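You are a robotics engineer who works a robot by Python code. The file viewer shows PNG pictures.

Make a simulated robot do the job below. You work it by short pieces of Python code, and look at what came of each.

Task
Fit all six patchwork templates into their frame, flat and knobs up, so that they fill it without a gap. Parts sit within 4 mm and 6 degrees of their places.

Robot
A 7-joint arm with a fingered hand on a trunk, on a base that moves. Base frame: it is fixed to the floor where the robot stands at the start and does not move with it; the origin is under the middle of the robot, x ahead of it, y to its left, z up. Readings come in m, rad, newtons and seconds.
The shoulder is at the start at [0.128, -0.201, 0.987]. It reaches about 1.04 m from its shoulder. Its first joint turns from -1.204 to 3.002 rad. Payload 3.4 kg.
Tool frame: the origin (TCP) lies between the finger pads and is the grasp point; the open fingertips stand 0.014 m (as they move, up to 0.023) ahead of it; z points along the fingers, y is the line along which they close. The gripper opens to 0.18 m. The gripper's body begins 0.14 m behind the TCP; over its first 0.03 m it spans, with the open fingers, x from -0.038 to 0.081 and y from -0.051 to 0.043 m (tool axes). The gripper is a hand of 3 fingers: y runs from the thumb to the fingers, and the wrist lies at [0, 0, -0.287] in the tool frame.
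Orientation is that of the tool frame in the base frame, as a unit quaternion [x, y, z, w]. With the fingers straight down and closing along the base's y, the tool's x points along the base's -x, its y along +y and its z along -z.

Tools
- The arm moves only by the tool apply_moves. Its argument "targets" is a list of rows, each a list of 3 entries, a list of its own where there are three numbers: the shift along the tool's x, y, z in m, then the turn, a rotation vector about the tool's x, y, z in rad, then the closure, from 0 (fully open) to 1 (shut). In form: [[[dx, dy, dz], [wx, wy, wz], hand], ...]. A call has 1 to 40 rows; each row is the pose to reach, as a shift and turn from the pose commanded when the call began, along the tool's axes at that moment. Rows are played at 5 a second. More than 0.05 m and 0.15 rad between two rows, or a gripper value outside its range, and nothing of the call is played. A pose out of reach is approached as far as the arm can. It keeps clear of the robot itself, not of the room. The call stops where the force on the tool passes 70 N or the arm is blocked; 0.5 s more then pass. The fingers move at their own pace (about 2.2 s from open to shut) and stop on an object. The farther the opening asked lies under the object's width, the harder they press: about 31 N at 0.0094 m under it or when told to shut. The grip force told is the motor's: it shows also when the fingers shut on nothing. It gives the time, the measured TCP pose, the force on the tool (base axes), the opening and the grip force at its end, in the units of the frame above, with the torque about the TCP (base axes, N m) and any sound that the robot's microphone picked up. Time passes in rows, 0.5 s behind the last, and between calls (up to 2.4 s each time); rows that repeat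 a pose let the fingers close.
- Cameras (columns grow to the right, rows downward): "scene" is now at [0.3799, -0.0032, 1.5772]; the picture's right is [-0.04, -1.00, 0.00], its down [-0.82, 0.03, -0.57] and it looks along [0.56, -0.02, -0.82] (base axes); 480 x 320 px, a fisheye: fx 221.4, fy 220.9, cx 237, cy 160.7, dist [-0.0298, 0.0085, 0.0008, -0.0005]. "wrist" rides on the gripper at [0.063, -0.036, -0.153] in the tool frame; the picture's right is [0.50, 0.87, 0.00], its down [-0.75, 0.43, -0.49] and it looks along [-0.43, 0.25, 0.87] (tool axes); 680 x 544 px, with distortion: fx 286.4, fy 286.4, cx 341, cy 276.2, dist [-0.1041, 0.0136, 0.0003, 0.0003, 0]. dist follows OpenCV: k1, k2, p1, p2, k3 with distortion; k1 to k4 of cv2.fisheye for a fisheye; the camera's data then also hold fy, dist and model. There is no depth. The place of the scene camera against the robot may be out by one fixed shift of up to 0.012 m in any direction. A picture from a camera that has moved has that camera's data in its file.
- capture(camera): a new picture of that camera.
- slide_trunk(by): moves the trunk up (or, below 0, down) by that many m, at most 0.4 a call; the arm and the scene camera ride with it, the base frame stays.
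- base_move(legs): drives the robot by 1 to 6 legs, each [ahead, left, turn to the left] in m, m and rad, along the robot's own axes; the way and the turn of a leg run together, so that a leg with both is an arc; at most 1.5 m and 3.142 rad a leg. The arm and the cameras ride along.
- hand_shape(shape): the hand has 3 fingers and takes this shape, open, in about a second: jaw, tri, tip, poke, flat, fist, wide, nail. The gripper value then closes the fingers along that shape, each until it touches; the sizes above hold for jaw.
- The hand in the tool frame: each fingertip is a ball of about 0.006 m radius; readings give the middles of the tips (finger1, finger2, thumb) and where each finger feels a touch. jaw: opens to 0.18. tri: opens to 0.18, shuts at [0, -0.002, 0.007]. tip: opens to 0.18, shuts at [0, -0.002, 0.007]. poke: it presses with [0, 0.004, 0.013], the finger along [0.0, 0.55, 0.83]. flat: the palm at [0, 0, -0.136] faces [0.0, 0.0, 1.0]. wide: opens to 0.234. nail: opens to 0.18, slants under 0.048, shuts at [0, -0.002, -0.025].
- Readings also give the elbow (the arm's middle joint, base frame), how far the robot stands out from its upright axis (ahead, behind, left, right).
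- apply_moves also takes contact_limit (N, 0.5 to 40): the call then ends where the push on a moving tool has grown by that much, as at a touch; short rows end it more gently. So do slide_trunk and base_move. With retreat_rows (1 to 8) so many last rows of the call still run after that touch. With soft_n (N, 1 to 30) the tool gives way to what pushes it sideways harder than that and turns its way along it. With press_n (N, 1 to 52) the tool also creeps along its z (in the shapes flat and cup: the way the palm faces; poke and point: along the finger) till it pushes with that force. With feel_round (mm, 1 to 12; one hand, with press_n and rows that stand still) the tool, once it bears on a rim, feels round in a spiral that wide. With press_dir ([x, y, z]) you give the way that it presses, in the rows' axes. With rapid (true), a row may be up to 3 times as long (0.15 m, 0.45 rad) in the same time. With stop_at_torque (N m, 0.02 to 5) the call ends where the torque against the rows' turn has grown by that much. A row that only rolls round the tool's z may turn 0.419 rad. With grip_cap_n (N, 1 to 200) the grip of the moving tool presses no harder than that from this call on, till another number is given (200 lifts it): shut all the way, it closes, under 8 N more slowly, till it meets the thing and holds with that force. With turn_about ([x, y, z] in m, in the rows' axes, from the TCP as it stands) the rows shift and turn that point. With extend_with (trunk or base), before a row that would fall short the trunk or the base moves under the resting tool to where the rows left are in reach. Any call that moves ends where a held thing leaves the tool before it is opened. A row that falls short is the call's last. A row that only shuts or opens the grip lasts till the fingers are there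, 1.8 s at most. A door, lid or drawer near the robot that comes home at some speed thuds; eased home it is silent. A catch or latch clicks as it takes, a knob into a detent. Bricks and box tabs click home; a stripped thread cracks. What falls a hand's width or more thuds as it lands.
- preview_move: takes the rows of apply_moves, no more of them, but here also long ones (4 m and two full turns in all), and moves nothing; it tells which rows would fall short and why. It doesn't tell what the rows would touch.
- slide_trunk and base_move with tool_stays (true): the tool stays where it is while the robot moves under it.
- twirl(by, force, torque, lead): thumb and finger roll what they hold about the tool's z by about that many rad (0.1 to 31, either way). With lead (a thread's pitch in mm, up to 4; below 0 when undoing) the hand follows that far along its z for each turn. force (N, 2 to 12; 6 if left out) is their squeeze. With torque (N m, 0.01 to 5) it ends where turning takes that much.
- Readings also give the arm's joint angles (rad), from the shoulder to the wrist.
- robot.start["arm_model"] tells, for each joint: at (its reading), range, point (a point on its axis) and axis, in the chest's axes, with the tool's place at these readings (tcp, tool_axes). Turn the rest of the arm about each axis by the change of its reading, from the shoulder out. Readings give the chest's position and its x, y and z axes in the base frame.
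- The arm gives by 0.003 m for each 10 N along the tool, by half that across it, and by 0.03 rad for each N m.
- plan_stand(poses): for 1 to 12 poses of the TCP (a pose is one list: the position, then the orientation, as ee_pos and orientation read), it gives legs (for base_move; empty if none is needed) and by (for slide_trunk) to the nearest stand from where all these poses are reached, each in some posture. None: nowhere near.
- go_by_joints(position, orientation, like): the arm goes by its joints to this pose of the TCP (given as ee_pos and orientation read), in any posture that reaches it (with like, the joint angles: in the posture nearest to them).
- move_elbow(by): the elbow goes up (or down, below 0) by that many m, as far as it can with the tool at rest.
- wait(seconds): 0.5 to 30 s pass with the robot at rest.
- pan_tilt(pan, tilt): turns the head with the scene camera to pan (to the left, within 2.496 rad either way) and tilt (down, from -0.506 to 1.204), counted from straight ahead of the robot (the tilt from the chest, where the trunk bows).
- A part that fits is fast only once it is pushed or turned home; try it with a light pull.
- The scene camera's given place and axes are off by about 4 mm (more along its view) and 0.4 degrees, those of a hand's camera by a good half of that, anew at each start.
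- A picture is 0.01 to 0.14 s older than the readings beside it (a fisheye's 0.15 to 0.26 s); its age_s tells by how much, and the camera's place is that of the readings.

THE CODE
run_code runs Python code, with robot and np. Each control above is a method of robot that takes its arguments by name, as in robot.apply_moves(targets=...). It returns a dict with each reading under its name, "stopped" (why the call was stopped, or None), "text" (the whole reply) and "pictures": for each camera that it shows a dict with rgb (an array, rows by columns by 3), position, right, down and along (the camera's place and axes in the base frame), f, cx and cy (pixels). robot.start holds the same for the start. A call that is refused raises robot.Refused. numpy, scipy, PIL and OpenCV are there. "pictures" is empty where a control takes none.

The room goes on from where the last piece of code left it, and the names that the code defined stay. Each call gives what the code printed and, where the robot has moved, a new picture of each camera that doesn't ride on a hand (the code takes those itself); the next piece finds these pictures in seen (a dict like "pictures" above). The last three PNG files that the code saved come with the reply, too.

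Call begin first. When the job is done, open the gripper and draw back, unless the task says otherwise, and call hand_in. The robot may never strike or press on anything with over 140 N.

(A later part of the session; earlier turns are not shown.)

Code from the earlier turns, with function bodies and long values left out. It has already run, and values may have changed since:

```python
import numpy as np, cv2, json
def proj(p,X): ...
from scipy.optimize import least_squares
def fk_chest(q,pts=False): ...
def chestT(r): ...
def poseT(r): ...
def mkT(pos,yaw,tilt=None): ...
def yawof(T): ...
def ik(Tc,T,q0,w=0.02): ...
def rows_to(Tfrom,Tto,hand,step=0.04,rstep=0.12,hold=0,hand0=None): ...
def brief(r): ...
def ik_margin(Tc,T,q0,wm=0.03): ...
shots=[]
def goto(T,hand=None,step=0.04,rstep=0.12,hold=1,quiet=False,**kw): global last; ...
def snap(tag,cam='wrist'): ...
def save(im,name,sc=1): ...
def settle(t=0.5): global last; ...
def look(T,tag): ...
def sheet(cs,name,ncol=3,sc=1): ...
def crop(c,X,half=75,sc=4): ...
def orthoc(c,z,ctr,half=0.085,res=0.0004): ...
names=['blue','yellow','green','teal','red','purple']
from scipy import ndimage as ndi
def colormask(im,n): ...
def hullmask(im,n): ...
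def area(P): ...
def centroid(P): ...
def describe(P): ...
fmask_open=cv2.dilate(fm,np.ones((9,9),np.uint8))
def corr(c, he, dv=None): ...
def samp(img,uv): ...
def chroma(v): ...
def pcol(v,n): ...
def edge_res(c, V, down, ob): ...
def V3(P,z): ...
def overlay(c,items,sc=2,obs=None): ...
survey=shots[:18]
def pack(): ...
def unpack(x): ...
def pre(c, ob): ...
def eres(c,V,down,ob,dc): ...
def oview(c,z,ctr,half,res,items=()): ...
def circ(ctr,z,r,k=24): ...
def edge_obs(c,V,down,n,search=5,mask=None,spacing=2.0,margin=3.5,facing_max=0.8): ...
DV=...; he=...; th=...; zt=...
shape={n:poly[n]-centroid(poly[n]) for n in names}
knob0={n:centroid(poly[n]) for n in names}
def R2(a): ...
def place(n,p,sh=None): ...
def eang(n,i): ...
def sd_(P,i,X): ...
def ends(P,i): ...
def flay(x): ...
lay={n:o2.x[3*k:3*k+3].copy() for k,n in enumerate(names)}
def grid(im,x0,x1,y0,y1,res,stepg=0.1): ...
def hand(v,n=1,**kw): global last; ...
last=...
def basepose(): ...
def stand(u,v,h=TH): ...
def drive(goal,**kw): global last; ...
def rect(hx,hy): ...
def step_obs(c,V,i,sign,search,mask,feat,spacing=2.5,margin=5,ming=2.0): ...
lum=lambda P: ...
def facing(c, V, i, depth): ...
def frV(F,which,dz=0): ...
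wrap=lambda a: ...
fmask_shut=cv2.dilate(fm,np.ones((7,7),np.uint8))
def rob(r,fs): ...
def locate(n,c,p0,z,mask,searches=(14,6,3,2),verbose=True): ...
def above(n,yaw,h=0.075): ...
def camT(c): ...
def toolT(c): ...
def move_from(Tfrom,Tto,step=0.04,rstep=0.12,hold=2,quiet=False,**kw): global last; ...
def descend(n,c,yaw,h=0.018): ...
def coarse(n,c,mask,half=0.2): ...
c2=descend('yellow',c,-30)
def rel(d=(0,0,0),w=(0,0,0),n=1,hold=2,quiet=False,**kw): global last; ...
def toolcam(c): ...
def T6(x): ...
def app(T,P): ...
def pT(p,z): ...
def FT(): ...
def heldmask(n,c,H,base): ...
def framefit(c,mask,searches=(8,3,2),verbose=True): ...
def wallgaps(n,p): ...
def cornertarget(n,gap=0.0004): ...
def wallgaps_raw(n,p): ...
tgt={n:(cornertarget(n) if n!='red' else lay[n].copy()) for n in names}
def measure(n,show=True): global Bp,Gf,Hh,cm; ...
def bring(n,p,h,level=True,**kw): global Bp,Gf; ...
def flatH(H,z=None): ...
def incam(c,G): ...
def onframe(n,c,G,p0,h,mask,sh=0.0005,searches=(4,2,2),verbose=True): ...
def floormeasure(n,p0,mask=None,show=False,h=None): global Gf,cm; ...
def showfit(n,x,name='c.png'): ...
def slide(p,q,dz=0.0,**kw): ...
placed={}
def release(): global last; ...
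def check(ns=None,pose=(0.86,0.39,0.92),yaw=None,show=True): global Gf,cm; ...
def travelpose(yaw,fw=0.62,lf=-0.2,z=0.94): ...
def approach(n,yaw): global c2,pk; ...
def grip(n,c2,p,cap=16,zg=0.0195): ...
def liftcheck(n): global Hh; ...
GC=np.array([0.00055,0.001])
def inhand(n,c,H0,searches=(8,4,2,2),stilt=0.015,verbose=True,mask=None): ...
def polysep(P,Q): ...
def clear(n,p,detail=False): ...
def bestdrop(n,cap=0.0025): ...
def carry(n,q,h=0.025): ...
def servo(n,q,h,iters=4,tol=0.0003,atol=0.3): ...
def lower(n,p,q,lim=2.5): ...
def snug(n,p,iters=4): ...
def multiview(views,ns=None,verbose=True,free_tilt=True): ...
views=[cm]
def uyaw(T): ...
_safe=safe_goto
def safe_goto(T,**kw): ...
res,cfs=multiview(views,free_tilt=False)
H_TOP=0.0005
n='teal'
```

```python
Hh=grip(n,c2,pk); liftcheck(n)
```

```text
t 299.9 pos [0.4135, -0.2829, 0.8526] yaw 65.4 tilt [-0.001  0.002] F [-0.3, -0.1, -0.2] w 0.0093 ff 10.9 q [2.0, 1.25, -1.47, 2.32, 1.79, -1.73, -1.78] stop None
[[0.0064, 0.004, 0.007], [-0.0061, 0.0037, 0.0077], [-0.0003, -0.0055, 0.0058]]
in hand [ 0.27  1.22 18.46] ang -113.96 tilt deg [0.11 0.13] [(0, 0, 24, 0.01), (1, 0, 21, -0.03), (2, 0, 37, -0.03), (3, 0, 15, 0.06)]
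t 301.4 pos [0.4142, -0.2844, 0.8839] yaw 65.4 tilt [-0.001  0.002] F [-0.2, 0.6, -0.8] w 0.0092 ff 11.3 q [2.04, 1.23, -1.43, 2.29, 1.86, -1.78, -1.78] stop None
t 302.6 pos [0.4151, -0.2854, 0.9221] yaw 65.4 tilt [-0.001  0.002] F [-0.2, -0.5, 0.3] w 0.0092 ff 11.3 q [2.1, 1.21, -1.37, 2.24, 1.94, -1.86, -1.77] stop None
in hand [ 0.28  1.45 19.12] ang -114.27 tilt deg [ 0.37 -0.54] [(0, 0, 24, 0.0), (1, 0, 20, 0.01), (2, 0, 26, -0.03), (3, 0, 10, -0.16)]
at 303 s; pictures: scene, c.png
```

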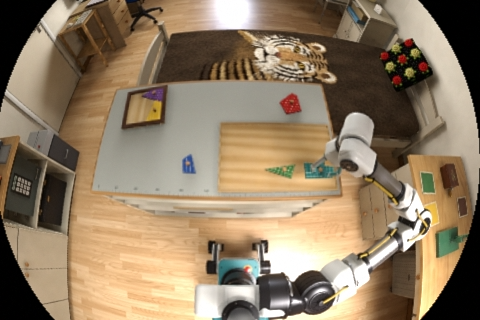

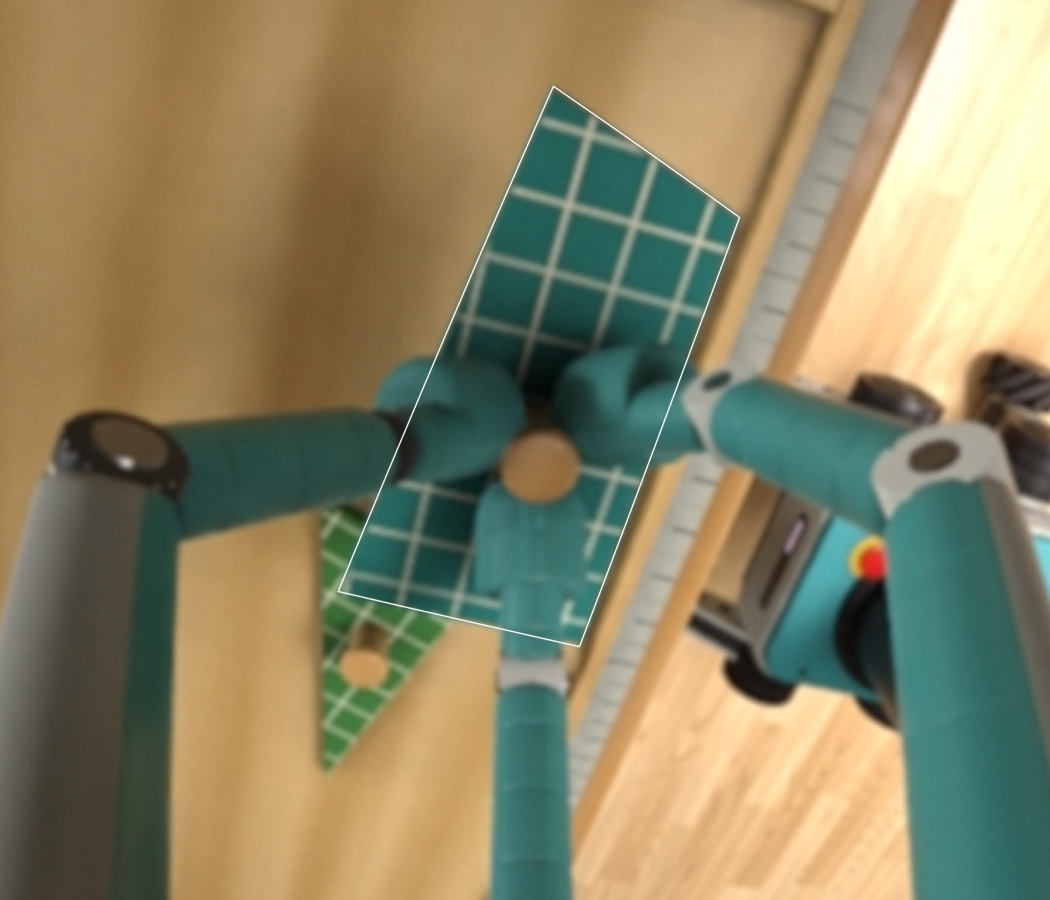

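```python
safe_goto(travelpose(68,0.55,-0.2,z=0.93))
drive(stand(0.0,0.66,basepose()[2])); drive(stand(0.068,0.66,basepose()[2]))
q=bestdrop(n,0.002); carry(n,q); p=measure(n)
p=servo(n,q,0.009,tol=0.0006,atol=0.4)
```

```text
t 304.6 pos [0.4825, -0.1976, 0.9304] yaw 67.8 tilt [0.002 0.001] F [0.6, -0.3, -1.2] w 0.0095 ff 11.5 q [2.15, 0.92, -1.44, 2.1, 1.93, -1.8, -1.68] stop None
t 308.1 pos [0.6122, 0.3599, 0.9296] yaw 67.7 tilt [0.002 0.004] F [-0.8, -0.1, -0.4] w 0.0095 ff 11.7 q [2.14, 0.92, -1.44, 2.11, 1.93, -1.8, -1.68] stop None
base [ 0.1048  0.6473 -0.161 ] u,v [0.001 0.656]
t 309.9 pos [0.6787, 0.357, 0.9296] yaw 67.8 tilt [0.003 0.002] F [0.0, 0.7, -0.6] w 0.0096 ff 11.5 q [2.14, 0.92, -1.44, 2.11, 1.93, -1.8, -1.68] stop None
base [ 0.1697  0.6463 -0.161 ] u,v [0.065 0.665]
drop at [ 5.47 -1.91] {'+y': np.float64(2.0), '-x': np.float64(5.56), 'yellow': np.float64(2.0)}
yaw 70.77470297759194
t 312.0 pos [0.825, 0.4282, 0.9198] yaw 70.8 tilt [-0.    -0.003] F [1.1, 1.0, -0.7] w 0.0108 ff 11.0 q [2.09, 0.54, -1.48, 1.62, 1.79, -1.78, -1.85] stop None
t 313.7 pos [0.8217, 0.4301, 0.8803] yaw 70.7 tilt [-0.    -0.003] F [-0.3, 0.3, -1.2] w 0.0101 ff 11.2 q [2.03, 0.56, -1.51, 1.67, 1.74, -1.72, -1.84] stop None
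in hand [ 0.25  1.22 17.01] ang -114.01 tilt deg [1.47 0.17] [(0, 0, 22, -0.07), (1, 0, 24, 0.05), (2, 0, 22, -0.17), (3, 0, 6, 0.25)]
frame shift [-1.14  0.49 -0.25] [ 0.01 -0.02  0.02] [(0, 15, 0.13), (1, 110, -0.01), (2, 51, 0.07), (3, 110, -0.04)]
piece in frame: off target mm/deg [ 3.73 -0.99 -0.28] top over rim 26.60 tilt [-0.51 -1.32] walls {2: [1.25, 0.98], 3: [4.1, 3.57]}
in hand [ 0.36  0.34 16.04] ang -114.47 tilt deg [0.12 0.2 ] [(0, 0, 25, 0.02), (1, 0, 23, 0.01), (2, 0, 39, 0.08), (3, 0, 18, -0.01)]
frame shift [-0.92 -1.08 -0.53] [-0.02 -0.02 -0.14] [(0, 8, 0.21), (1, 107, -0.01), (2, 84, 0.04), (3, 112, -0.03)]
piece in frame: off target mm/deg [ 6.85 -2.21  0.18] top over rim 10.54 tilt [-0.14 -0.  ] walls {2: [2.19, 2.41], 3: [6.79, 7.11]}
  -> err [ 1.38 -0.3   0.18] {'+y': np.float64(2.19), '-x': np.float64(6.79), 'yellow': np.float64(2.21)}
in hand [ 0.33  0.31 16.05] ang -114.47 tilt deg [0.13 0.22] [(0, 0, 25, 0.03), (1, 0, 23, 0.01), (2, 0, 39, 0.08), (3, 0, 18, -0.02)]
frame shift [ 0.21  0.33 -0.61] [-0.04 -0.04 -0.04] [(0, 7, 0.2), (1, 107, -0.0), (2, 83, 0.03), (3, 115, -0.03)]
piece in frame: off target mm/deg [ 5.94 -2.09  0.19] top over rim 9.12 tilt [-0.16 -0.02] walls {2: [2.06, 2.29], 3: [5.87, 6.21]}
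  -> err [ 0.47 -0.17  0.19] {'+y': np.float64(2.06), '-x': np.float64(5.87), 'yellow': np.float64(2.06)}
at 319 s; pictures: scene, c.png
```

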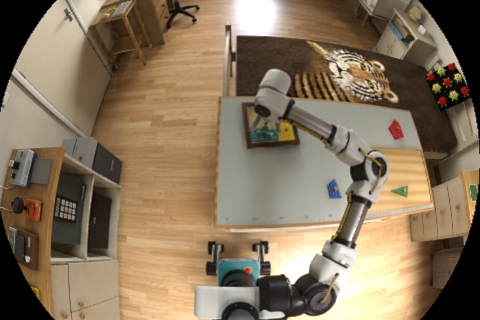

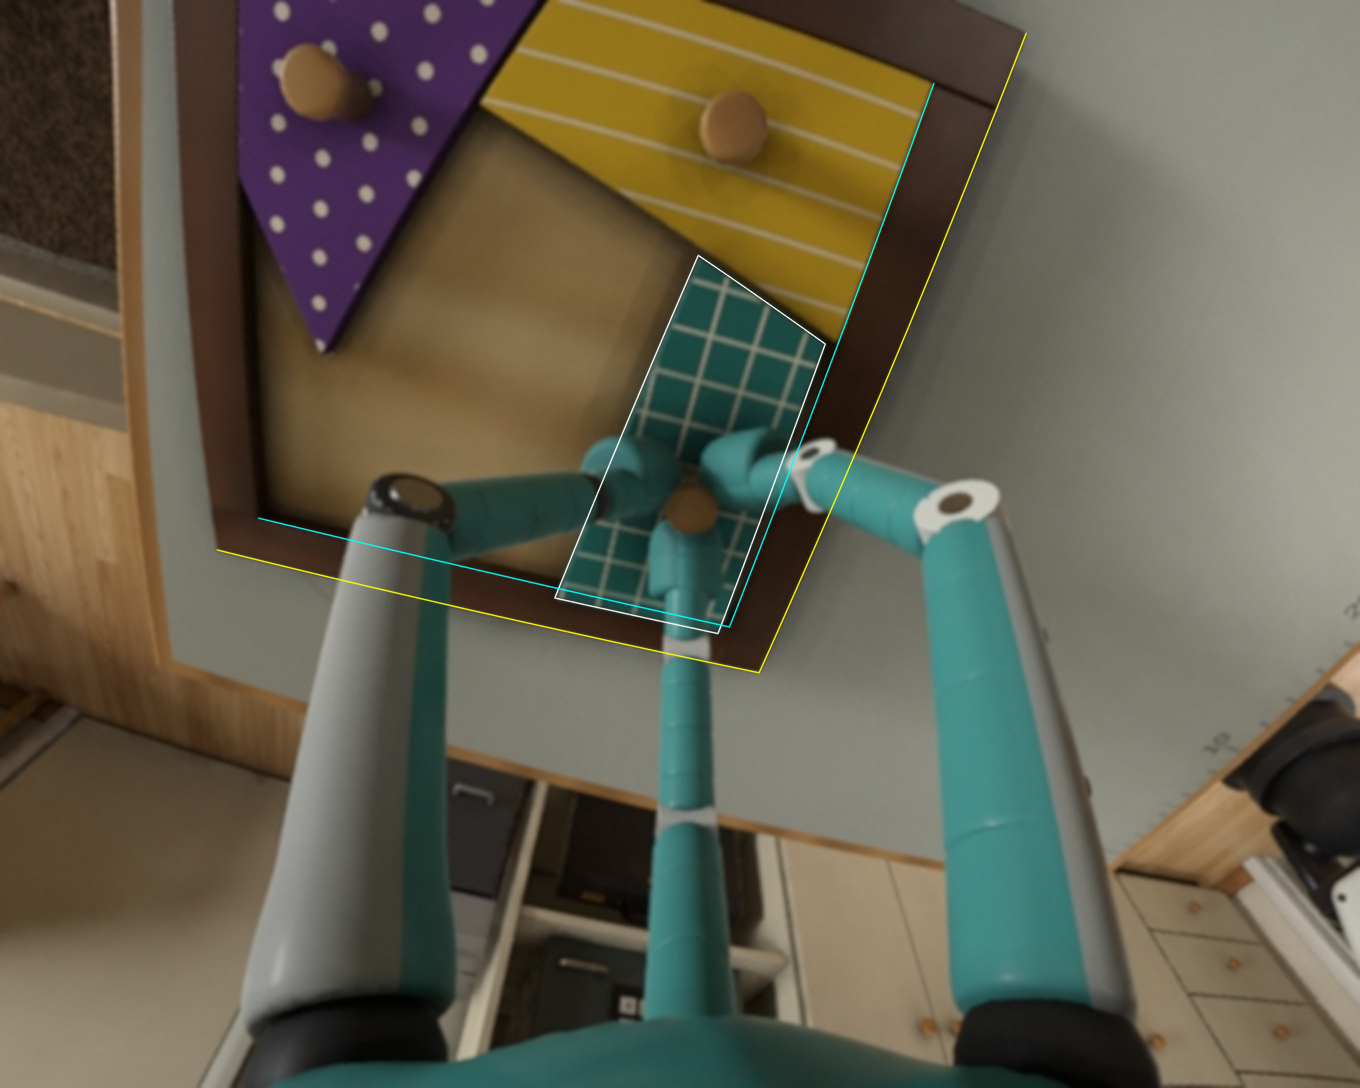

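```python
p=lower(n,p,q)
def snug(n,p,iters=4):
    for k in range(iters):
        e=p-tgt[n]; e[2]=wrap(e[2])
        if k>0 and (np.abs(e[:2]).max()<0.00035 and abs(e[2])<0.006): break
        qq=tgt[n].copy()
        if abs(e[2])<0.012: qq[2]=p[2]
        slide(p,qq,dz=0.0002 if k==0 else 0,contact_limit=3.5); p=floormeasure(n,tgt[n],show=True)
        if np.hypot(*last['mean force'][:2])>2.5: break
    return p
if Bp[2,3]<0.002: p=snug(n,p)
```

```text
t 321.7 pos [0.8228, 0.4298, 0.8548] yaw 70.7 tilt [-0.    -0.003] F [0.9, 0.4, 1.6] w 0.0097 ff 14.0 q [1.99, 0.56, -1.52, 1.69, 1.71, -1.69, -1.83] stop stopped in row 13: the force on the tool changed by as much as was asked; the commanded pose now lies on the row's line, as far along as the tool got
in hand [ 0.56  0.75 16.72] ang -114.23 tilt deg [-0.86 -0.16] [(0, 0, 19, 0.08), (1, 0, 24, -0.01), (2, 0, 32, 0.06), (3, 0, 16, -0.03)]
frame shift [ 1.18 -1.35 -0.04] [-0.04 -0.13 -0.08] [(1, 105, 0.01), (2, 83, 0.02), (3, 114, -0.01)]
piece in frame: off target mm/deg [ 4.95 -1.48 -0.04] top over rim 1.37 tilt [0.43 0.89] walls {2: [1.59, 1.58], 3: [5.1, 5.0]}
{'+y': np.float64(1.58), '-x': np.float64(5.0), 'yellow': np.float64(2.24)} [0.68, 0.01, 1.28]
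t 324.9 pos [0.8165, 0.4311, 0.8573] yaw 70.7 tilt [-0.    -0.003] F [2.1, -1.2, -0.2] w 0.0098 ff 11.2 q [1.99, 0.57, -1.52, 1.71, 1.71, -1.69, -1.82] stop None
frame shift [ 0.06 -0.46  0.04] [ 0.01 -0.07 -0.03] [(1, 104, 0.01), (2, 84, 0.02), (3, 109, -0.02)]
teal off [ 0.84 -0.62  0.15] h 0.70 walls {2: [0.62, 0.8], 3: [0.82, 1.07]} [(0, 0, 20, 0.73), (1, 0, 23, 0.07), (2, 0, 40, 0.14), (3, 0, 19, 0.95)]
   force [1.11, -0.21, -0.09]
t 326.9 pos [0.817, 0.4297, 0.8554] yaw 70.7 tilt [-0.    -0.003] F [3.1, -0.7, -0.3] w 0.0098 ff 16.3 q [1.99, 0.57, -1.52, 1.71, 1.71, -1.69, -1.82] stop None
frame shift [ 1.18 -0.41 -0.73] [-0.01 -0.09 -0.02] [(1, 104, 0.01), (2, 84, 0.01), (3, 110, -0.02)]
teal off [ 0.54 -0.29  0.4 ] h 0.71 walls {2: [0.13, 0.59], 3: [0.27, 1.01]} [(0, 0, 19, 0.38), (1, 0, 23, 0.07), (2, 0, 38, 0.2), (3, 0, 18, 0.77)]
   force [2.64, -1.6, 0.36]
at 327 s; pictures: scene, c.png
```

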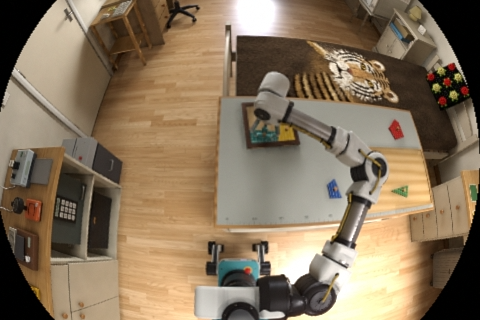

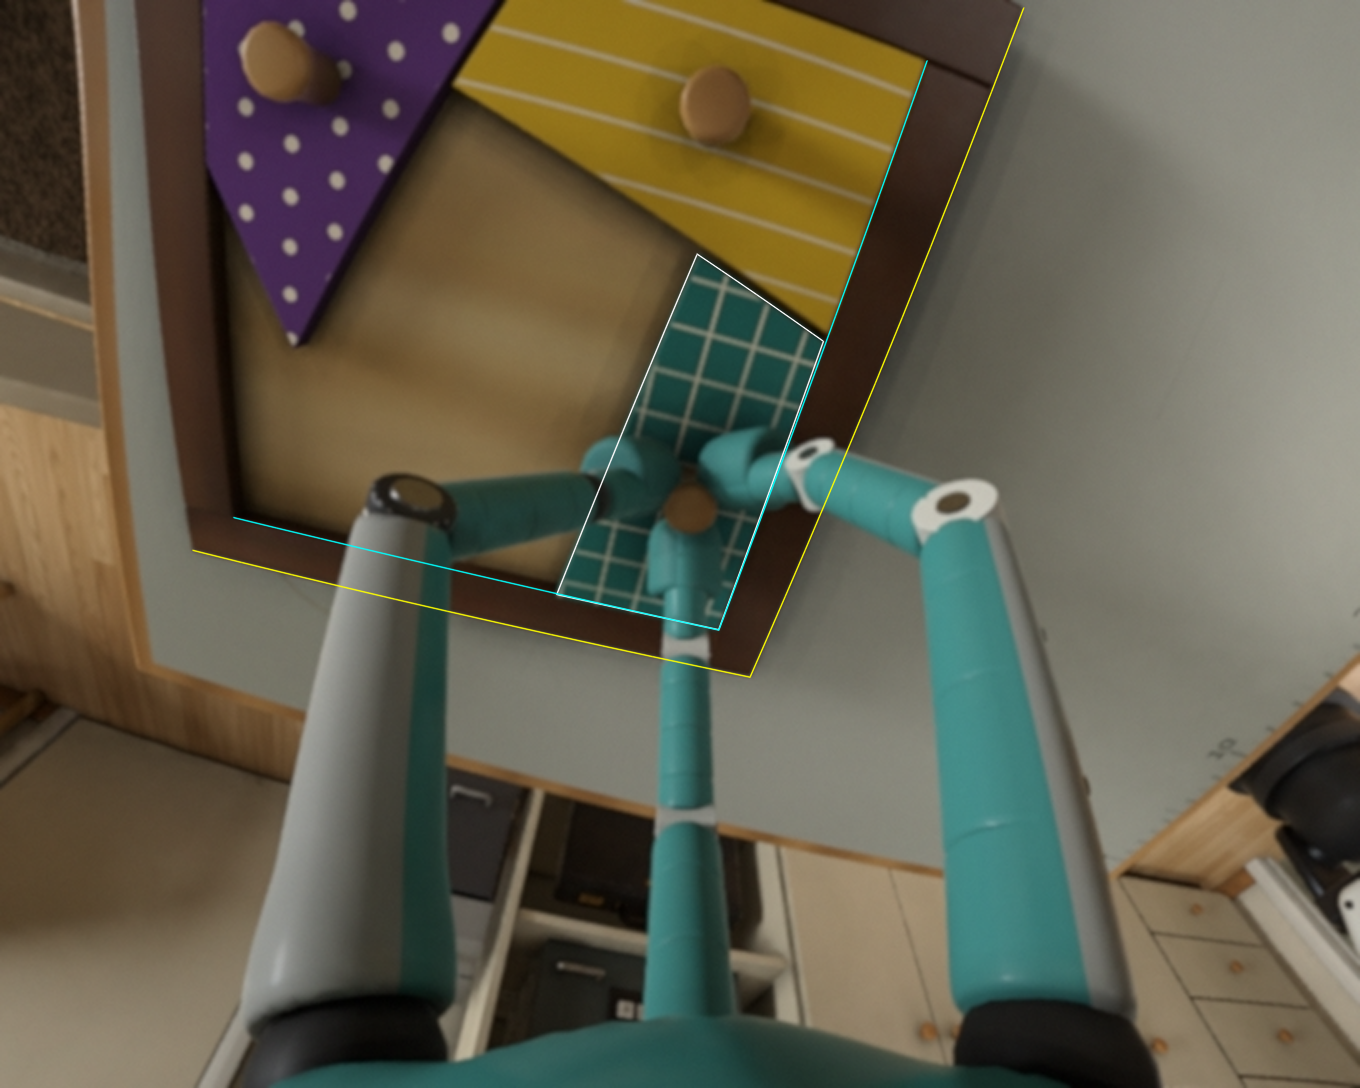

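```python
def setdown(dz=0.002):
    rel([0,0,dz],n=4,contact_limit=1.8); settle(); print(last['mean force'])
setdown()
p=floormeasure(n,p)
placed[n]=p; release(); check(pose=(0.87,0.40,0.92),yaw=60)
```

```text
t 329.4 pos [0.8169, 0.4309, 0.8563] yaw 70.7 tilt [-0.    -0.003] F [2.2, -0.8, 1.5] w 0.0115 ff 15.9 q [1.98, 0.57, -1.52, 1.71, 1.71, -1.69, -1.82] stop None
[3.18, -1.43, 2.1]
frame shift [-0.22 -0.59  0.54] [ 0.03 -0.11 -0.08] [(1, 104, 0.02), (2, 84, 0.03), (3, 112, 0.0)]
teal off [ 0.52 -0.3   0.23] h 0.62 walls {2: [0.25, 0.52], 3: [0.41, 0.82]} [(0, 0, 14, 0.34), (1, 0, 22, 0.03), (2, 0, 34, 0.11), (3, 0, 18, 0.07)]
   force [2.46, -1.11, 1.84]
t 332.3 pos [0.8166, 0.432, 0.854] yaw 70.7 tilt [-0.    -0.003] F [-0.5, -0.4, -0.8] w 0.0366 ff 0.0 q [1.98, 0.57, -1.52, 1.71, 1.71, -1.69, -1.82] stop None
t 334.1 pos [0.8181, 0.4314, 0.8836] yaw 70.8 tilt [-0.    -0.003] F [-0.4, 0.1, 0.4] w 0.037 ff 0.1 q [2.02, 0.56, -1.48, 1.69, 1.74, -1.74, -1.82] stop None
frame shift [-0.64  0.07  0.02] [ 0.07 -0.05  0.  ] [(0, 136, -0.02), (1, 102, 0.05), (2, 136, 0.01), (3, 123, -0.02)]
yellow off [-0.03  0.15 -0.07] h -0.01 walls {0: [0.31, 0.18], 3: [0.11, 0.06]} [(0, 0, 27, 0.16), (1, 0, 67, -0.21), (2, 0, 44, -0.01), (3, 0, 83, -0.18)]
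purple off [-0.01  0.53  0.03] h 0.59 walls {0: [0.54, 0.71], 1: [0.17, 0.04]} [(0, 0, 35, -0.05), (1, 0, 60, 0.02), (2, 0, 71, -0.01), (3, 0, 58, 0.04)]
teal off [ 0.38 -0.48  0.03] h 0.86 walls {2: [0.55, 0.61], 3: [0.46, 0.5]} [(0, 0, 44, 0.03), (1, 0, 9, 0.51), (2, 1, 61, 0.42), (3, 0, 21, 0.18)]
at 338 s; pictures: scene, c.png
```

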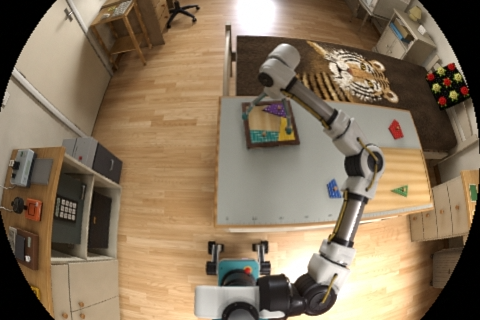

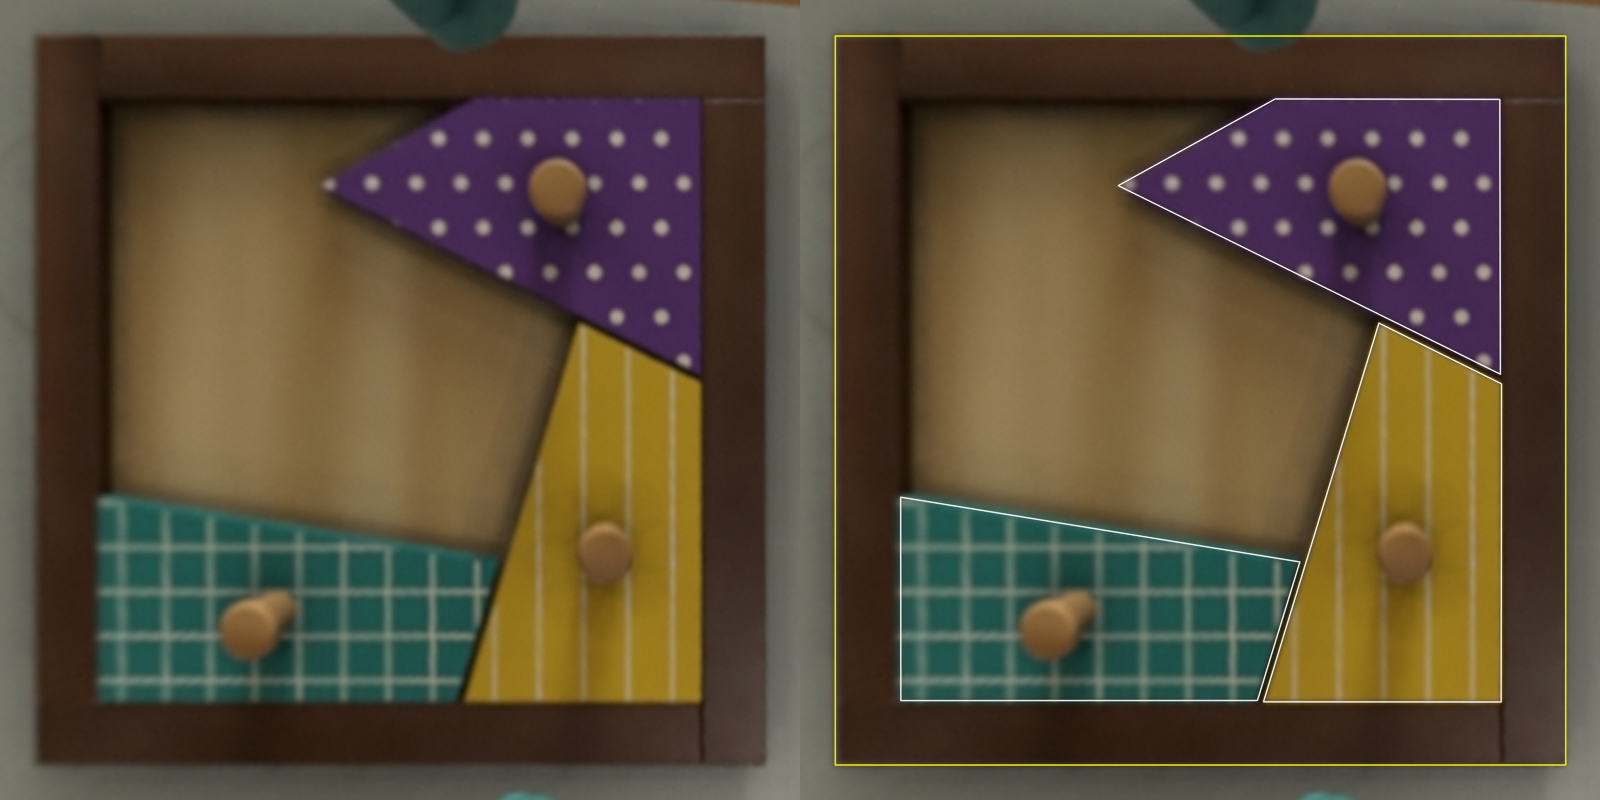

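```python
n='green'
safe_goto(travelpose(105,0.55,-0.2))
drive(stand(-0.02,0.13,basepose()[2]))
approach(n,105)
```

```text
t 340.0 pos [0.6816, 0.3607, 0.9407] yaw 105.3 tilt [-0.001 -0.004] F [0.3, -0.6, -0.2] w 0.1797 ff 0.1 q [2.18, 0.9, -1.43, 2.08, 1.96, -1.82, -2.33] stop None
t 343.1 pos [0.516, -0.1526, 0.9401] yaw 105.3 tilt [-0.001 -0.004] F [0.2, 0.0, -0.4] w 0.1797 ff 0.1 q [2.18, 0.9, -1.43, 2.08, 1.96, -1.82, -2.33] stop None
base [ 0.0023  0.1302 -0.156 ] u,v [-0.018  0.129]
t 345.1 pos [0.4563, -0.1721, 0.9033] yaw 105.3 tilt [ 0.002 -0.004] F [-0.3, 0.3, 0.1] w 0.1797 ff 0.1 q [2.13, 1.07, -1.42, 2.3, 1.95, -1.78, -2.29] stop None
green at [ 0.4572 -0.1728] ang -0.33 dz 0.0001 n 94 med 0.11 edges [15 40 39]
coarse [ 0.4577 -0.1721] 1.0 0.958 area 1.04
t 349.0 pos [0.4592, -0.1733, 0.8757] yaw 105.0 tilt [-0.001 -0.002] F [0.8, -0.6, -0.4] w 0.0386 ff 0.0 q [2.05, 1.08, -1.45, 2.32, 1.87, -1.74, -2.29] stop None
t 350.5 pos [0.4579, -0.1737, 0.853] yaw 105.0 tilt [-0.001 -0.002] F [0.4, 0.0, -0.5] w 0.0386 ff 0.1 q [2.0, 1.09, -1.47, 2.34, 1.81, -1.7, -2.29] stop None
[[0.0219, 0.0135, 0.0075], [-0.0217, 0.013, 0.0066], [-0.0001, -0.0256, 0.0076]] [0.3, 1.1, -0.2] []
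green at [ 0.4571 -0.1717] ang 0.12 dz -0.0000 n 48 med 0.09 edges [ 7 28 13]
knob in tool [ 0.0006 -0.      0.0211]
at 351 s; pictures: scene, c.png
```

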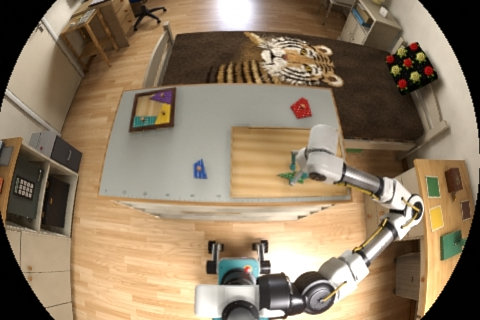

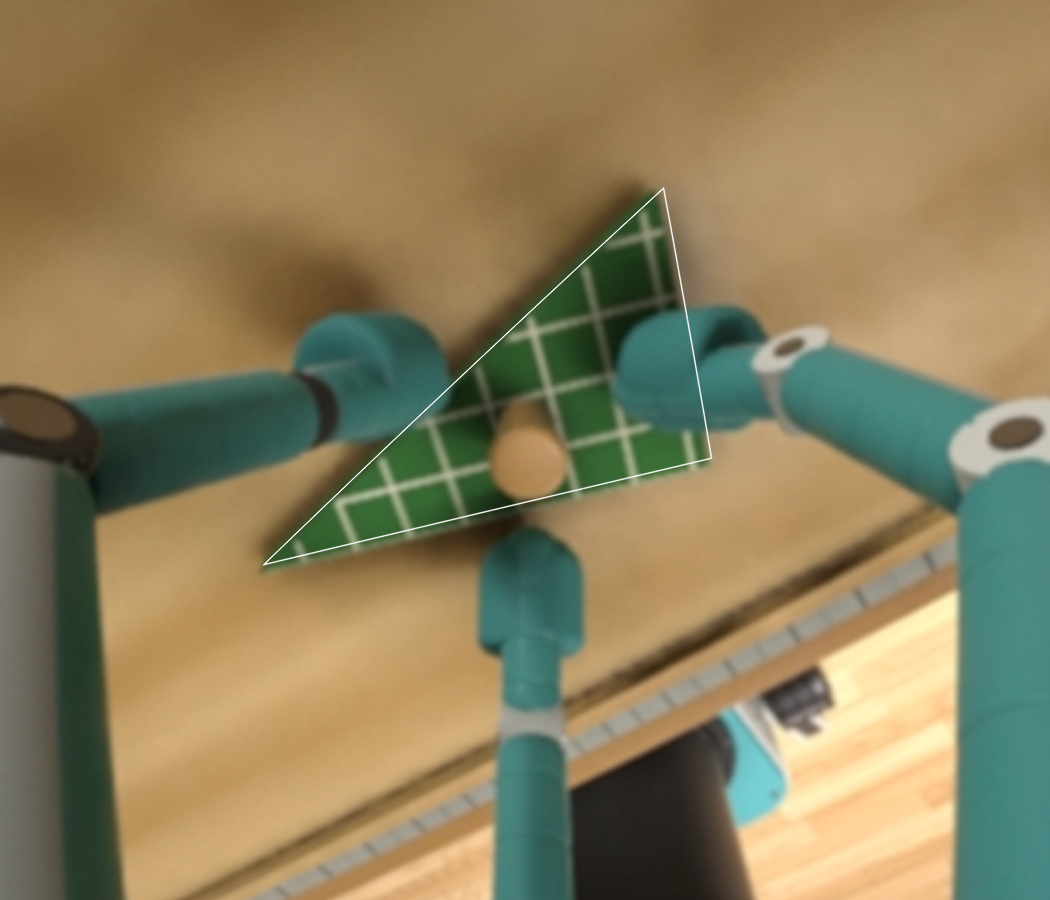

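```python
Hh=grip(n,c2,pk); liftcheck(n)
```

```text
t 354.7 pos [0.4596, -0.1721, 0.8506] yaw 105.0 tilt [-0.001 -0.002] F [0.1, 0.1, 0.4] w 0.01 ff 13.9 q [2.0, 1.09, -1.47, 2.34, 1.8, -1.7, -2.29] stop None
[[0.0071, 0.0042, 0.0069], [-0.0052, 0.0041, 0.0071], [-0.0002, -0.0044, 0.0066]]
in hand [ 1.57  1.13 17.05] ang -77.68 tilt deg [-0.43  0.15] [(0, 0, 20, 0.13), (1, 1, 40, 1.23), (2, 0, 26, 0.03)]
t 356.3 pos [0.4601, -0.172, 0.8811] yaw 105.0 tilt [-0.001 -0.002] F [0.1, 0.1, 0.7] w 0.0105 ff 16.1 q [2.04, 1.08, -1.43, 2.31, 1.87, -1.75, -2.29] stop None
t 357.5 pos [0.4584, -0.1727, 0.9217] yaw 105.0 tilt [-0.001 -0.002] F [0.0, -0.7, -0.2] w 0.0105 ff 16.0 q [2.11, 1.05, -1.4, 2.26, 1.96, -1.8, -2.29] stop None
in hand [ 1.45  1.35 16.69] ang -78.41 tilt deg [-0.82 -0.07] [(0, 0, 19, 0.12), (1, 1, 45, 0.13), (2, 0, 20, 0.02)]
at 358 s; pictures: scene, c.png
```

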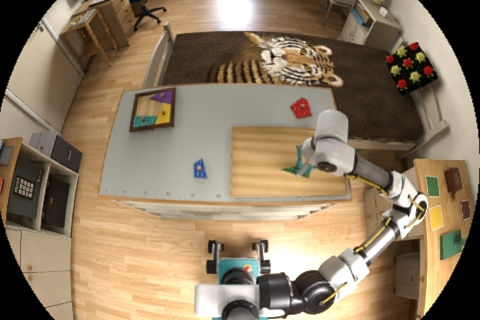

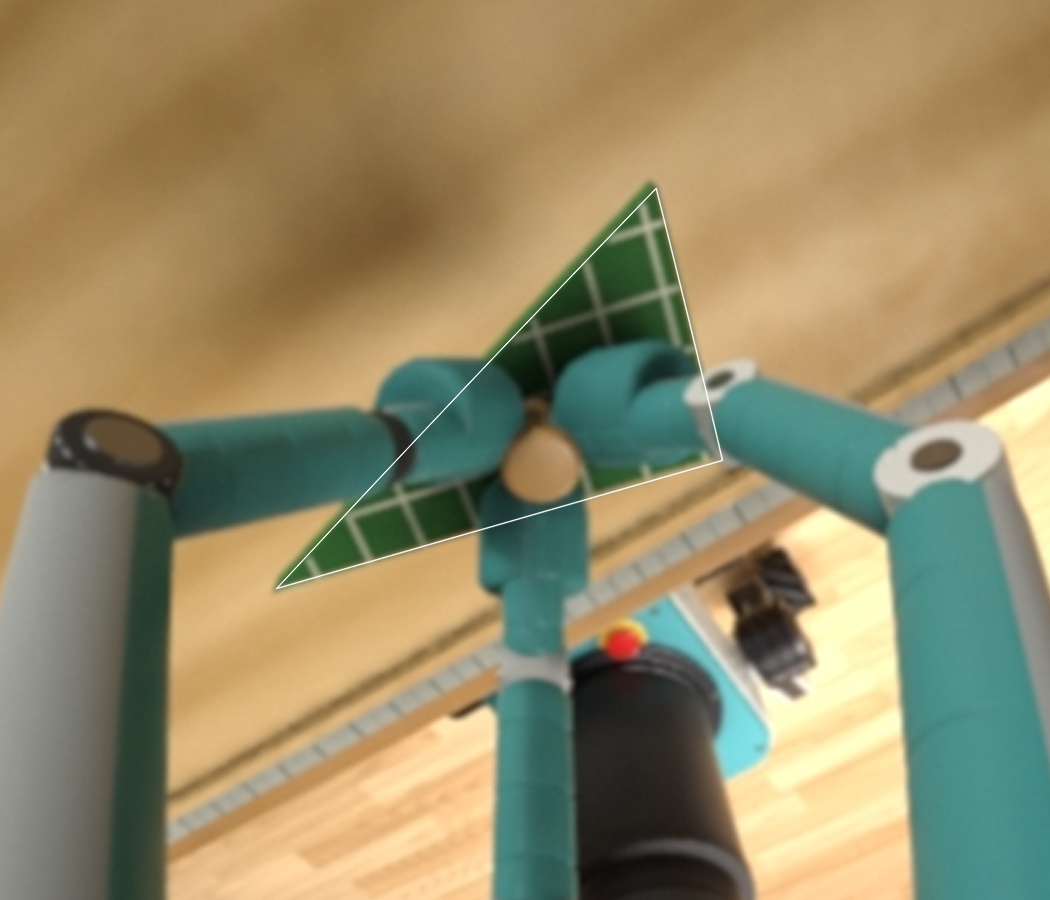

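```python
safe_goto(travelpose(30,0.55,-0.2,z=0.93),rstep=0.1); safe_goto(travelpose(-45,0.58,-0.2,z=0.93),rstep=0.1)
drive(stand(0.0,0.68,basepose()[2])); drive(stand(0.072,0.68,basepose()[2]))
q=bestdrop(n,0.002); carry(n,q); p=measure(n)
p=servo(n,q,0.009,tol=0.0003,atol=0.3,iters=5)
```

```text
t 361.4 pos [0.5149, -0.1517, 0.9292] yaw 30.0 tilt [0.    0.006] F [-0.4, 0.1, -0.3] w 0.0103 ff 16.1 q [2.26, 0.92, -1.54, 2.1, 1.97, -1.75, -1.03] stop None
t 365.1 pos [0.5433, -0.1574, 0.9324] yaw -44.9 tilt [ 0.002 -0.001] F [-1.1, -0.6, -0.3] w 0.0093 ff 16.1 q [2.32, 0.86, -1.66, 2.0, 1.96, -1.7, 0.2] stop None
t 369.2 pos [0.6517, 0.3849, 0.9303] yaw -44.7 tilt [-0.002  0.001] F [0.6, -1.0, -0.1] w 0.0096 ff 15.8 q [2.32, 0.86, -1.66, 2.0, 1.96, -1.7, 0.2] stop None
base [ 0.104   0.6739 -0.154 ] u,v [-0.004  0.682]
t 371.2 pos [0.7252, 0.3731, 0.9305] yaw -44.7 tilt [-0.002  0.001] F [-0.5, 0.1, -0.8] w 0.0101 ff 15.9 q [2.32, 0.86, -1.66, 2.0, 1.96, -1.7, 0.2] stop None
base [ 0.1779  0.6577 -0.154 ] u,v [0.072 0.678]
drop at [-0.79 -0.86] {'+x': np.float64(0.81), '+y': np.float64(0.81), 'purple': np.float64(0.81)}
yaw -52.96910323953205
t 373.8 pos [0.9507, 0.4335, 0.9207] yaw -53.1 tilt [0.001 0.002] F [0.8, 0.2, -0.4] w 0.0101 ff 15.6 q [2.17, 0.24, -1.7, 0.98, 1.85, -1.7, -0.06] stop None
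t 375.5 pos [0.9493, 0.4378, 0.8797] yaw -52.9 tilt [-0.002  0.001] F [-0.3, -0.3, -0.8] w 0.0092 ff 16.1 q [2.12, 0.27, -1.7, 1.06, 1.82, -1.65, -0.02] stop None
in hand [ 1.04  1.18 17.88] ang -77.41 tilt deg [-0.58 -0.22] [(0, 0, 19, 0.11), (1, 1, 29, -0.03), (2, 0, 8, -0.07)]
frame shift [0.81 0.58 0.52] [-0.   -0.03  0.21] [(0, 111, 0.01), (1, 70, 0.02), (2, 14, -0.0), (3, 34, -0.02)]
piece in frame: off target mm/deg [-1.6  -0.54 -1.25] top over rim 23.78 tilt [ 0.3  -0.64] walls {1: [3.21, 1.0], 2: [1.23, -0.37]}
in hand [ 1.14  1.22 14.17] ang -77.82 tilt deg [0.02 0.08] [(0, 0, 19, 0.11), (1, 1, 30, 0.85), (2, 0, 18, 0.05)]
frame shift [ 0.3   0.52 -0.05] [-0.   -0.07  0.1 ] [(0, 112, 0.01), (1, 75, -0.01), (2, 7, 0.18), (3, 25, -0.09)]
piece in frame: off target mm/deg [-1.17 -0.28  0.43] top over rim 12.82 tilt [0.32 0.26] walls {1: [0.65, 1.63], 2: [0.38, 0.53]}
  -> err [-0.38  0.58  0.43] {'+x': np.float64(0.65), '+y': np.float64(0.38), 'purple': np.float64(1.07)}
in hand [ 1.21  1.08 13.88] ang -78.03 tilt deg [-0.31  0.04] [(0, 0, 19, 0.12), (1, 1, 25, 0.54), (2, 0, 6, 0.02)]
frame shift [ 0.27  0.71 -0.72] [ 0.01 -0.06  0.16] [(0, 109, 0.01), (1, 77, -0.02), (2, 14, 0.07), (3, 18, -0.11)]
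piece in frame: off target mm/deg [-1.27 -1.19  0.6 ] top over rim 8.63 tilt [ 0.53 -0.02] walls {1: [0.53, 1.83], 2: [1.23, 1.56]}
  -> err [-0.48 -0.33  0.6 ] {'+x': np.float64(0.53), '+y': np.float64(1.23), 'purple': np.float64(0.61)}
in hand [ 1.23  0.9  13.38] ang -78.07 tilt deg [-0.1   0.36] [(0, 0, 19, 0.12), (1, 1, 32, 0.82), (2, 0, 17, 0.03)]
frame shift [0.09 0.6  0.88] [-0.01 -0.05  0.1 ] [(0, 108, 0.01), (1, 74, -0.0), (2, 9, 0.1), (3, 21, -0.02)]
piece in frame: off target mm/deg [-0.57 -0.87 -0.22] top over rim 10.01 tilt [0.42 0.31] walls {1: [0.87, 0.61], 2: [1.2, 0.67]}
  -> err [ 0.22 -0.02 -0.22] {'+x': np.float64(0.61), '+y': np.float64(0.67), 'purple': np.float64(0.71)}
at 382 s; pictures: scene, c.png
```

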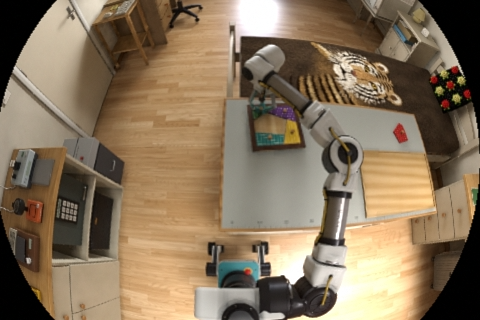

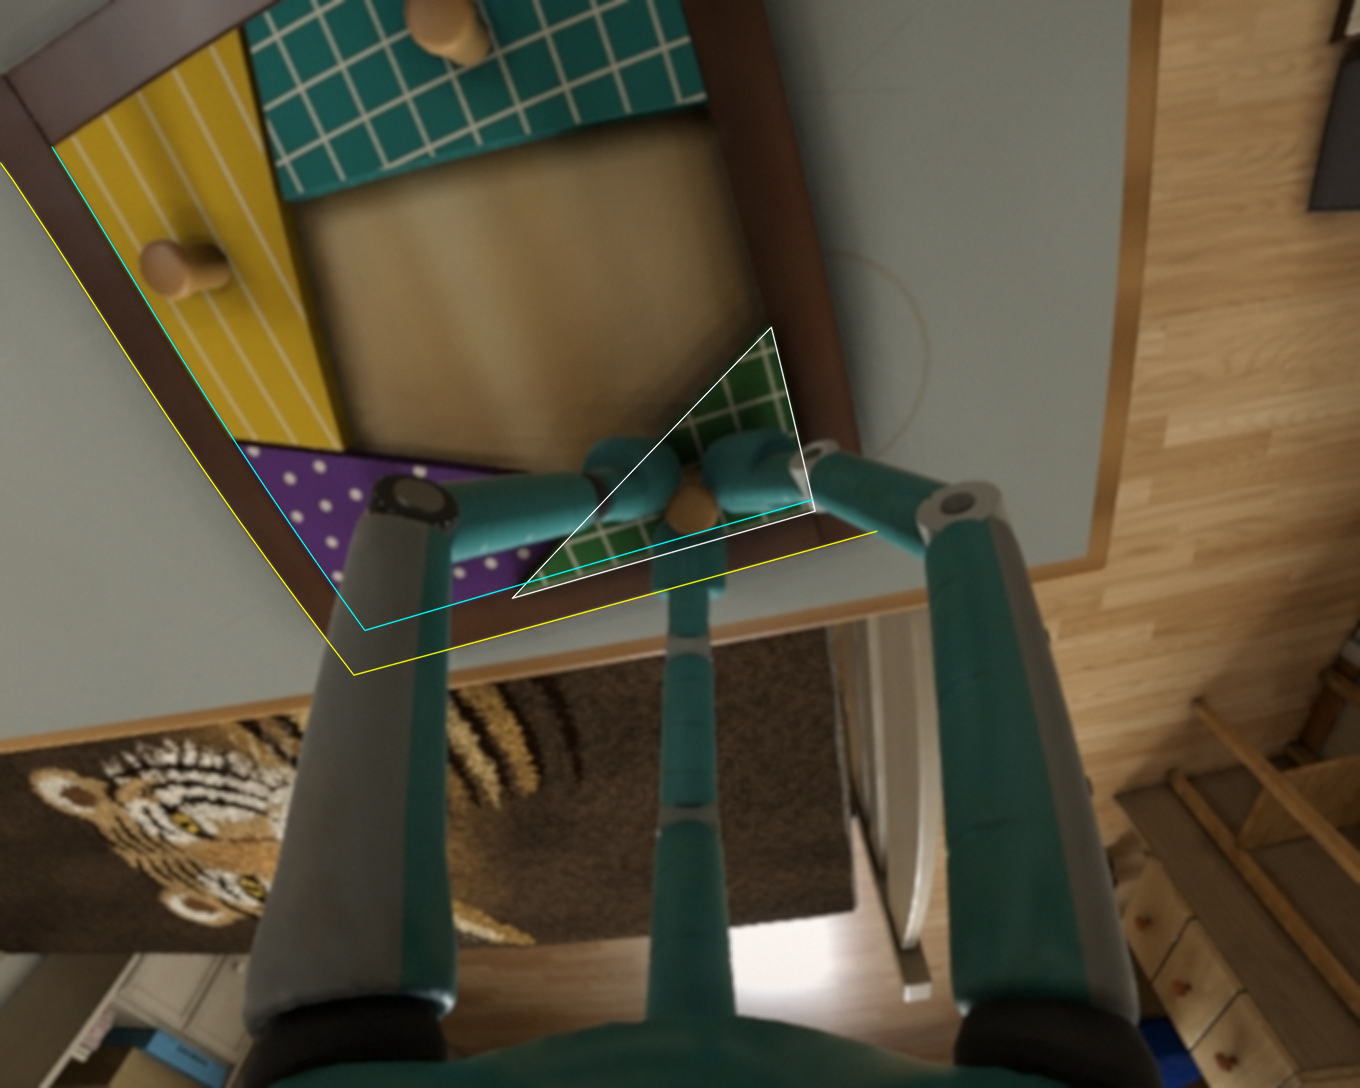

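```python
TEX={}
def knobmask(cam,B):
    pts=np.vstack([circ((0,0),0,0.0085),circ((0,0),0.021,0.0095)]); u=proj(cam,app(B,pts))
    m=np.zeros((544,680),np.uint8); cv2.fillConvexPoly(m,cv2.convexHull(u.astype(np.int32)),1); return cv2.dilate(m,np.ones((3,3),np.uint8))
def featimg(c):
    im=c['rgb'].astype(np.float32); return np.log(im.min(2)*0.5+im.mean(2)*0.5+8)
def s1(img,u,order=1): return ndi.map_coordinates(img,[u[:,1],u[:,0]],order=order,mode='constant',cval=1.0)
def hp(L,M,s1_,s2_):
    g=ndi.gaussian_filter; M=M.astype(float)
    return g(L*M,s1_)/np.maximum(g(M,s1_),1e-3)-g(L*M,s2_)/np.maximum(g(M,s2_),1e-3)
def build_tex(n,res=0.0004):
    S=shape[n]; xs=np.arange(S[:,0].min(),S[:,0].max(),res); ys=np.arange(S[:,1].min(),S[:,1].max(),res)
    XX,YY=np.meshgrid(xs,ys,indexing='ij'); X=np.c_[XX.ravel(),YY.ravel(),np.zeros(XX.size)]
    inside=np.max([sd_(S,i,X[:,:2]) for i in range(len(S))],0)<-0.002
    B=pT(np.r_[knob0[n],0],zt[n]); acc=0; w=0
    for i,c in enumerate(survey):
        if c['tag']!=n: continue
        cc=corr(c,he,DV[i]); u=proj(cc,app(B,X)); M=inside&(s1((knobmask(cc,B)|fmask_open).astype(np.float32),u)<0.1)
        L=s1(featimg(c),u,3).reshape(XX.shape); M=M.reshape(XX.shape)
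        L=L-ndi.gaussian_filter(L*M,15)/np.maximum(ndi.gaussian_filter(M*1.0,15),1e-3)
        acc=acc+L*M; w=w+M
    TEX[n]=dict(X=X,sh=XX.shape,L=acc/np.maximum(w,1),M=w>0)
for m in names: build_tex(m)
def texres(n,cam,F,B,M,sig):
    t=TEX[n]; L=ndi.map_coordinates(F,proj(cam,app(B,t['X']))[:,::-1].T,order=1,mode='nearest').reshape(t['sh'])
    a=hp(L,M,sig,7)[M]; b=hp(t['L'],M,sig,7)[M]; a=a/a.std(); b=b/b.std(); return a-b
def texmask(n,cam,B,mask):
    t=TEX[n]; u=proj(cam,app(B,t['X'])); return t['M']&(s1((knobmask(cam,B)|mask).astype(np.float32),u)<0.1).reshape(t['sh'])
def inhand_tex(n,c,H0,verbose=True,stilt=0.02):
    ct=toolcam(c); F=featimg(c); H0=flatH(H0); x=np.zeros(6); sg=np.array([.004,.004,.004,stilt,stilt,.2])
    for sig in (3,1.5):
        M=texmask(n,ct,H0@T6(x),fmask_shut)
        def g(x):
            H=H0@T6(x*sg); gc=H[:2,3]+H[:2,2]*(H[2,3]-0.007)
            return np.r_[texres(n,ct,F,H,M,sig)*0.5,x,(gc-GC)/0.0006]
        o=least_squares(lambda y:g(y-1),x/sg+1,diff_step=0.01,max_nfev=20); x=(o.x-1)*sg
    H=H0@T6(x)
    if verbose: print('tex hand',np.round(H[:3,3]*1000,2),'ang %.2f'%np.degrees(np.arctan2(H[1,0],H[0,0])),'tilt deg',np.round(np.degrees(H[:2,2]),2),'pts',M.sum(),'rms %.2f'%np.sqrt(np.mean((o.fun[:-8]*2)**2)))
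    return H
H1=Hh.copy(); H1[:3,3]=[0.001,0.001,0.0165]
for c_ in [c for c in shots if c['tag'] in('grip_green','place_green')]:
    Ht=inhand_tex('green',c_,H1)
B_=np.linalg.inv(Gf)@Ht; p_=np.r_[B_[:2,3],np.arctan2(B_[1,0],B_[0,0])]; print((p_-q)*[1000,1000,57.3],B_[2,3],clear(n,p_,True))
save(overlay(toolcam(cm),[(app(Ht,V3(shape[n],0)),(255,255,255))],5)[700:1600,1200:2200],'c.png')
```

```text
tex hand [ 2.3   1.33 17.69] ang -77.78 tilt deg [0.5  1.04] pts 4689 rms 0.23
tex hand [ 2.09  1.38 17.82] ang -78.54 tilt deg [0.08 0.34] pts 4716 rms 0.21
tex hand [ 2.05  1.44 17.69] ang -78.07 tilt deg [-0.09  0.39] pts 4644 rms 0.21
tex hand [ 2.08  1.42 17.62] ang -78.09 tilt deg [0.02 0.49] pts 4668 rms 0.21
tex hand [ 2.05  1.37 17.59] ang -78.30 tilt deg [0.12 0.64] pts 4704 rms 0.21
[0.03362047 0.90165201 0.00208029] 0.0057917638218764785 {'+x': np.float64(0.77), '+y': np.float64(-0.09), 'purple': np.float64(1.28)}
at 382 s; pictures: c.png
```

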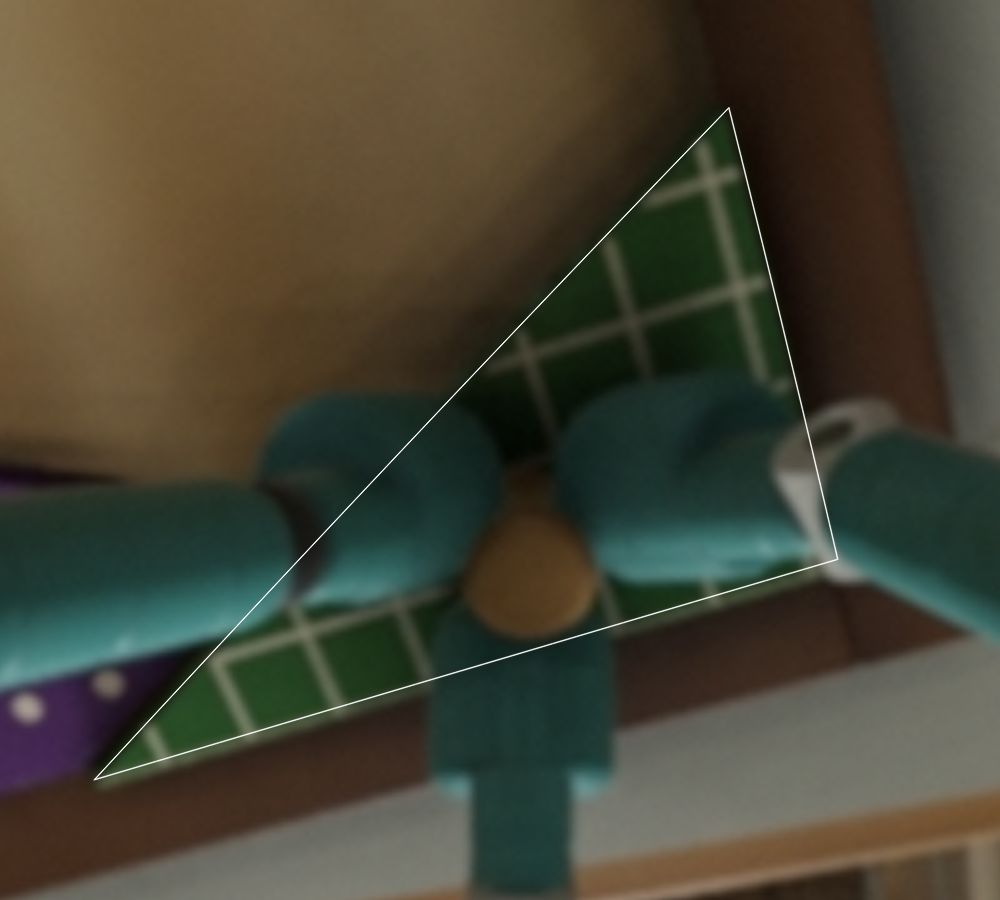

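```python
def profiles(n,c,cam,B,mask):
    S=shape[n]; out=[]
    for e in range(len(S)):
        A,Bv=ends(S,e); t=(Bv-A)/np.linalg.norm(Bv-A); o=np.array([t[1],-t[0]])
        ss=np.linspace(0.1,0.9,60); off=np.arange(-0.004,0.00401,0.0001)
        X=A+ss[:,None,None]*(Bv-A)+off[None,:,None]*o; u=proj(cam,app(B,V3(X.reshape(-1,2),0))).reshape(60,-1,2)
        im=samp(c['rgb'].astype(np.float32),u); ok=samp((mask|knobmask(cam,B))[...,None].astype(np.float32),u)[...,0].max(1)<0.1
        im[~ok]=0; im=cv2.resize(im.astype(np.uint8),(405,240),interpolation=cv2.INTER_NEAREST)
        for k in (20,30,40,50,60): cv2.line(im,(k*5+2,0),(k*5+2,240 if k==40 else 12),(255,0,255),1)
        out.append(im)
    return out
ims=[]
for i in (6,7,8): ims+=profiles('green',survey[i],corr(survey[i],he,DV[i]),pT(np.r_[knob0['green'],0],zt['green']),fmask_open)
cl=[c for c in shots if c['tag']=='lift'][-1]; Hl=inhand_tex('green',cl,H1)
ims+=profiles('green',cl,toolcam(cl),Hl,fmask_shut); ims+=profiles('green',cm,toolcam(cm),Ht,fmask_shut)
sheet(ims,'c.png',3)
```

```text
tex hand [ 2.33  1.39 17.46] ang -78.21 tilt deg [0.74 1.21] pts 4758 rms 0.23
at 382 s; pictures: c.png
```

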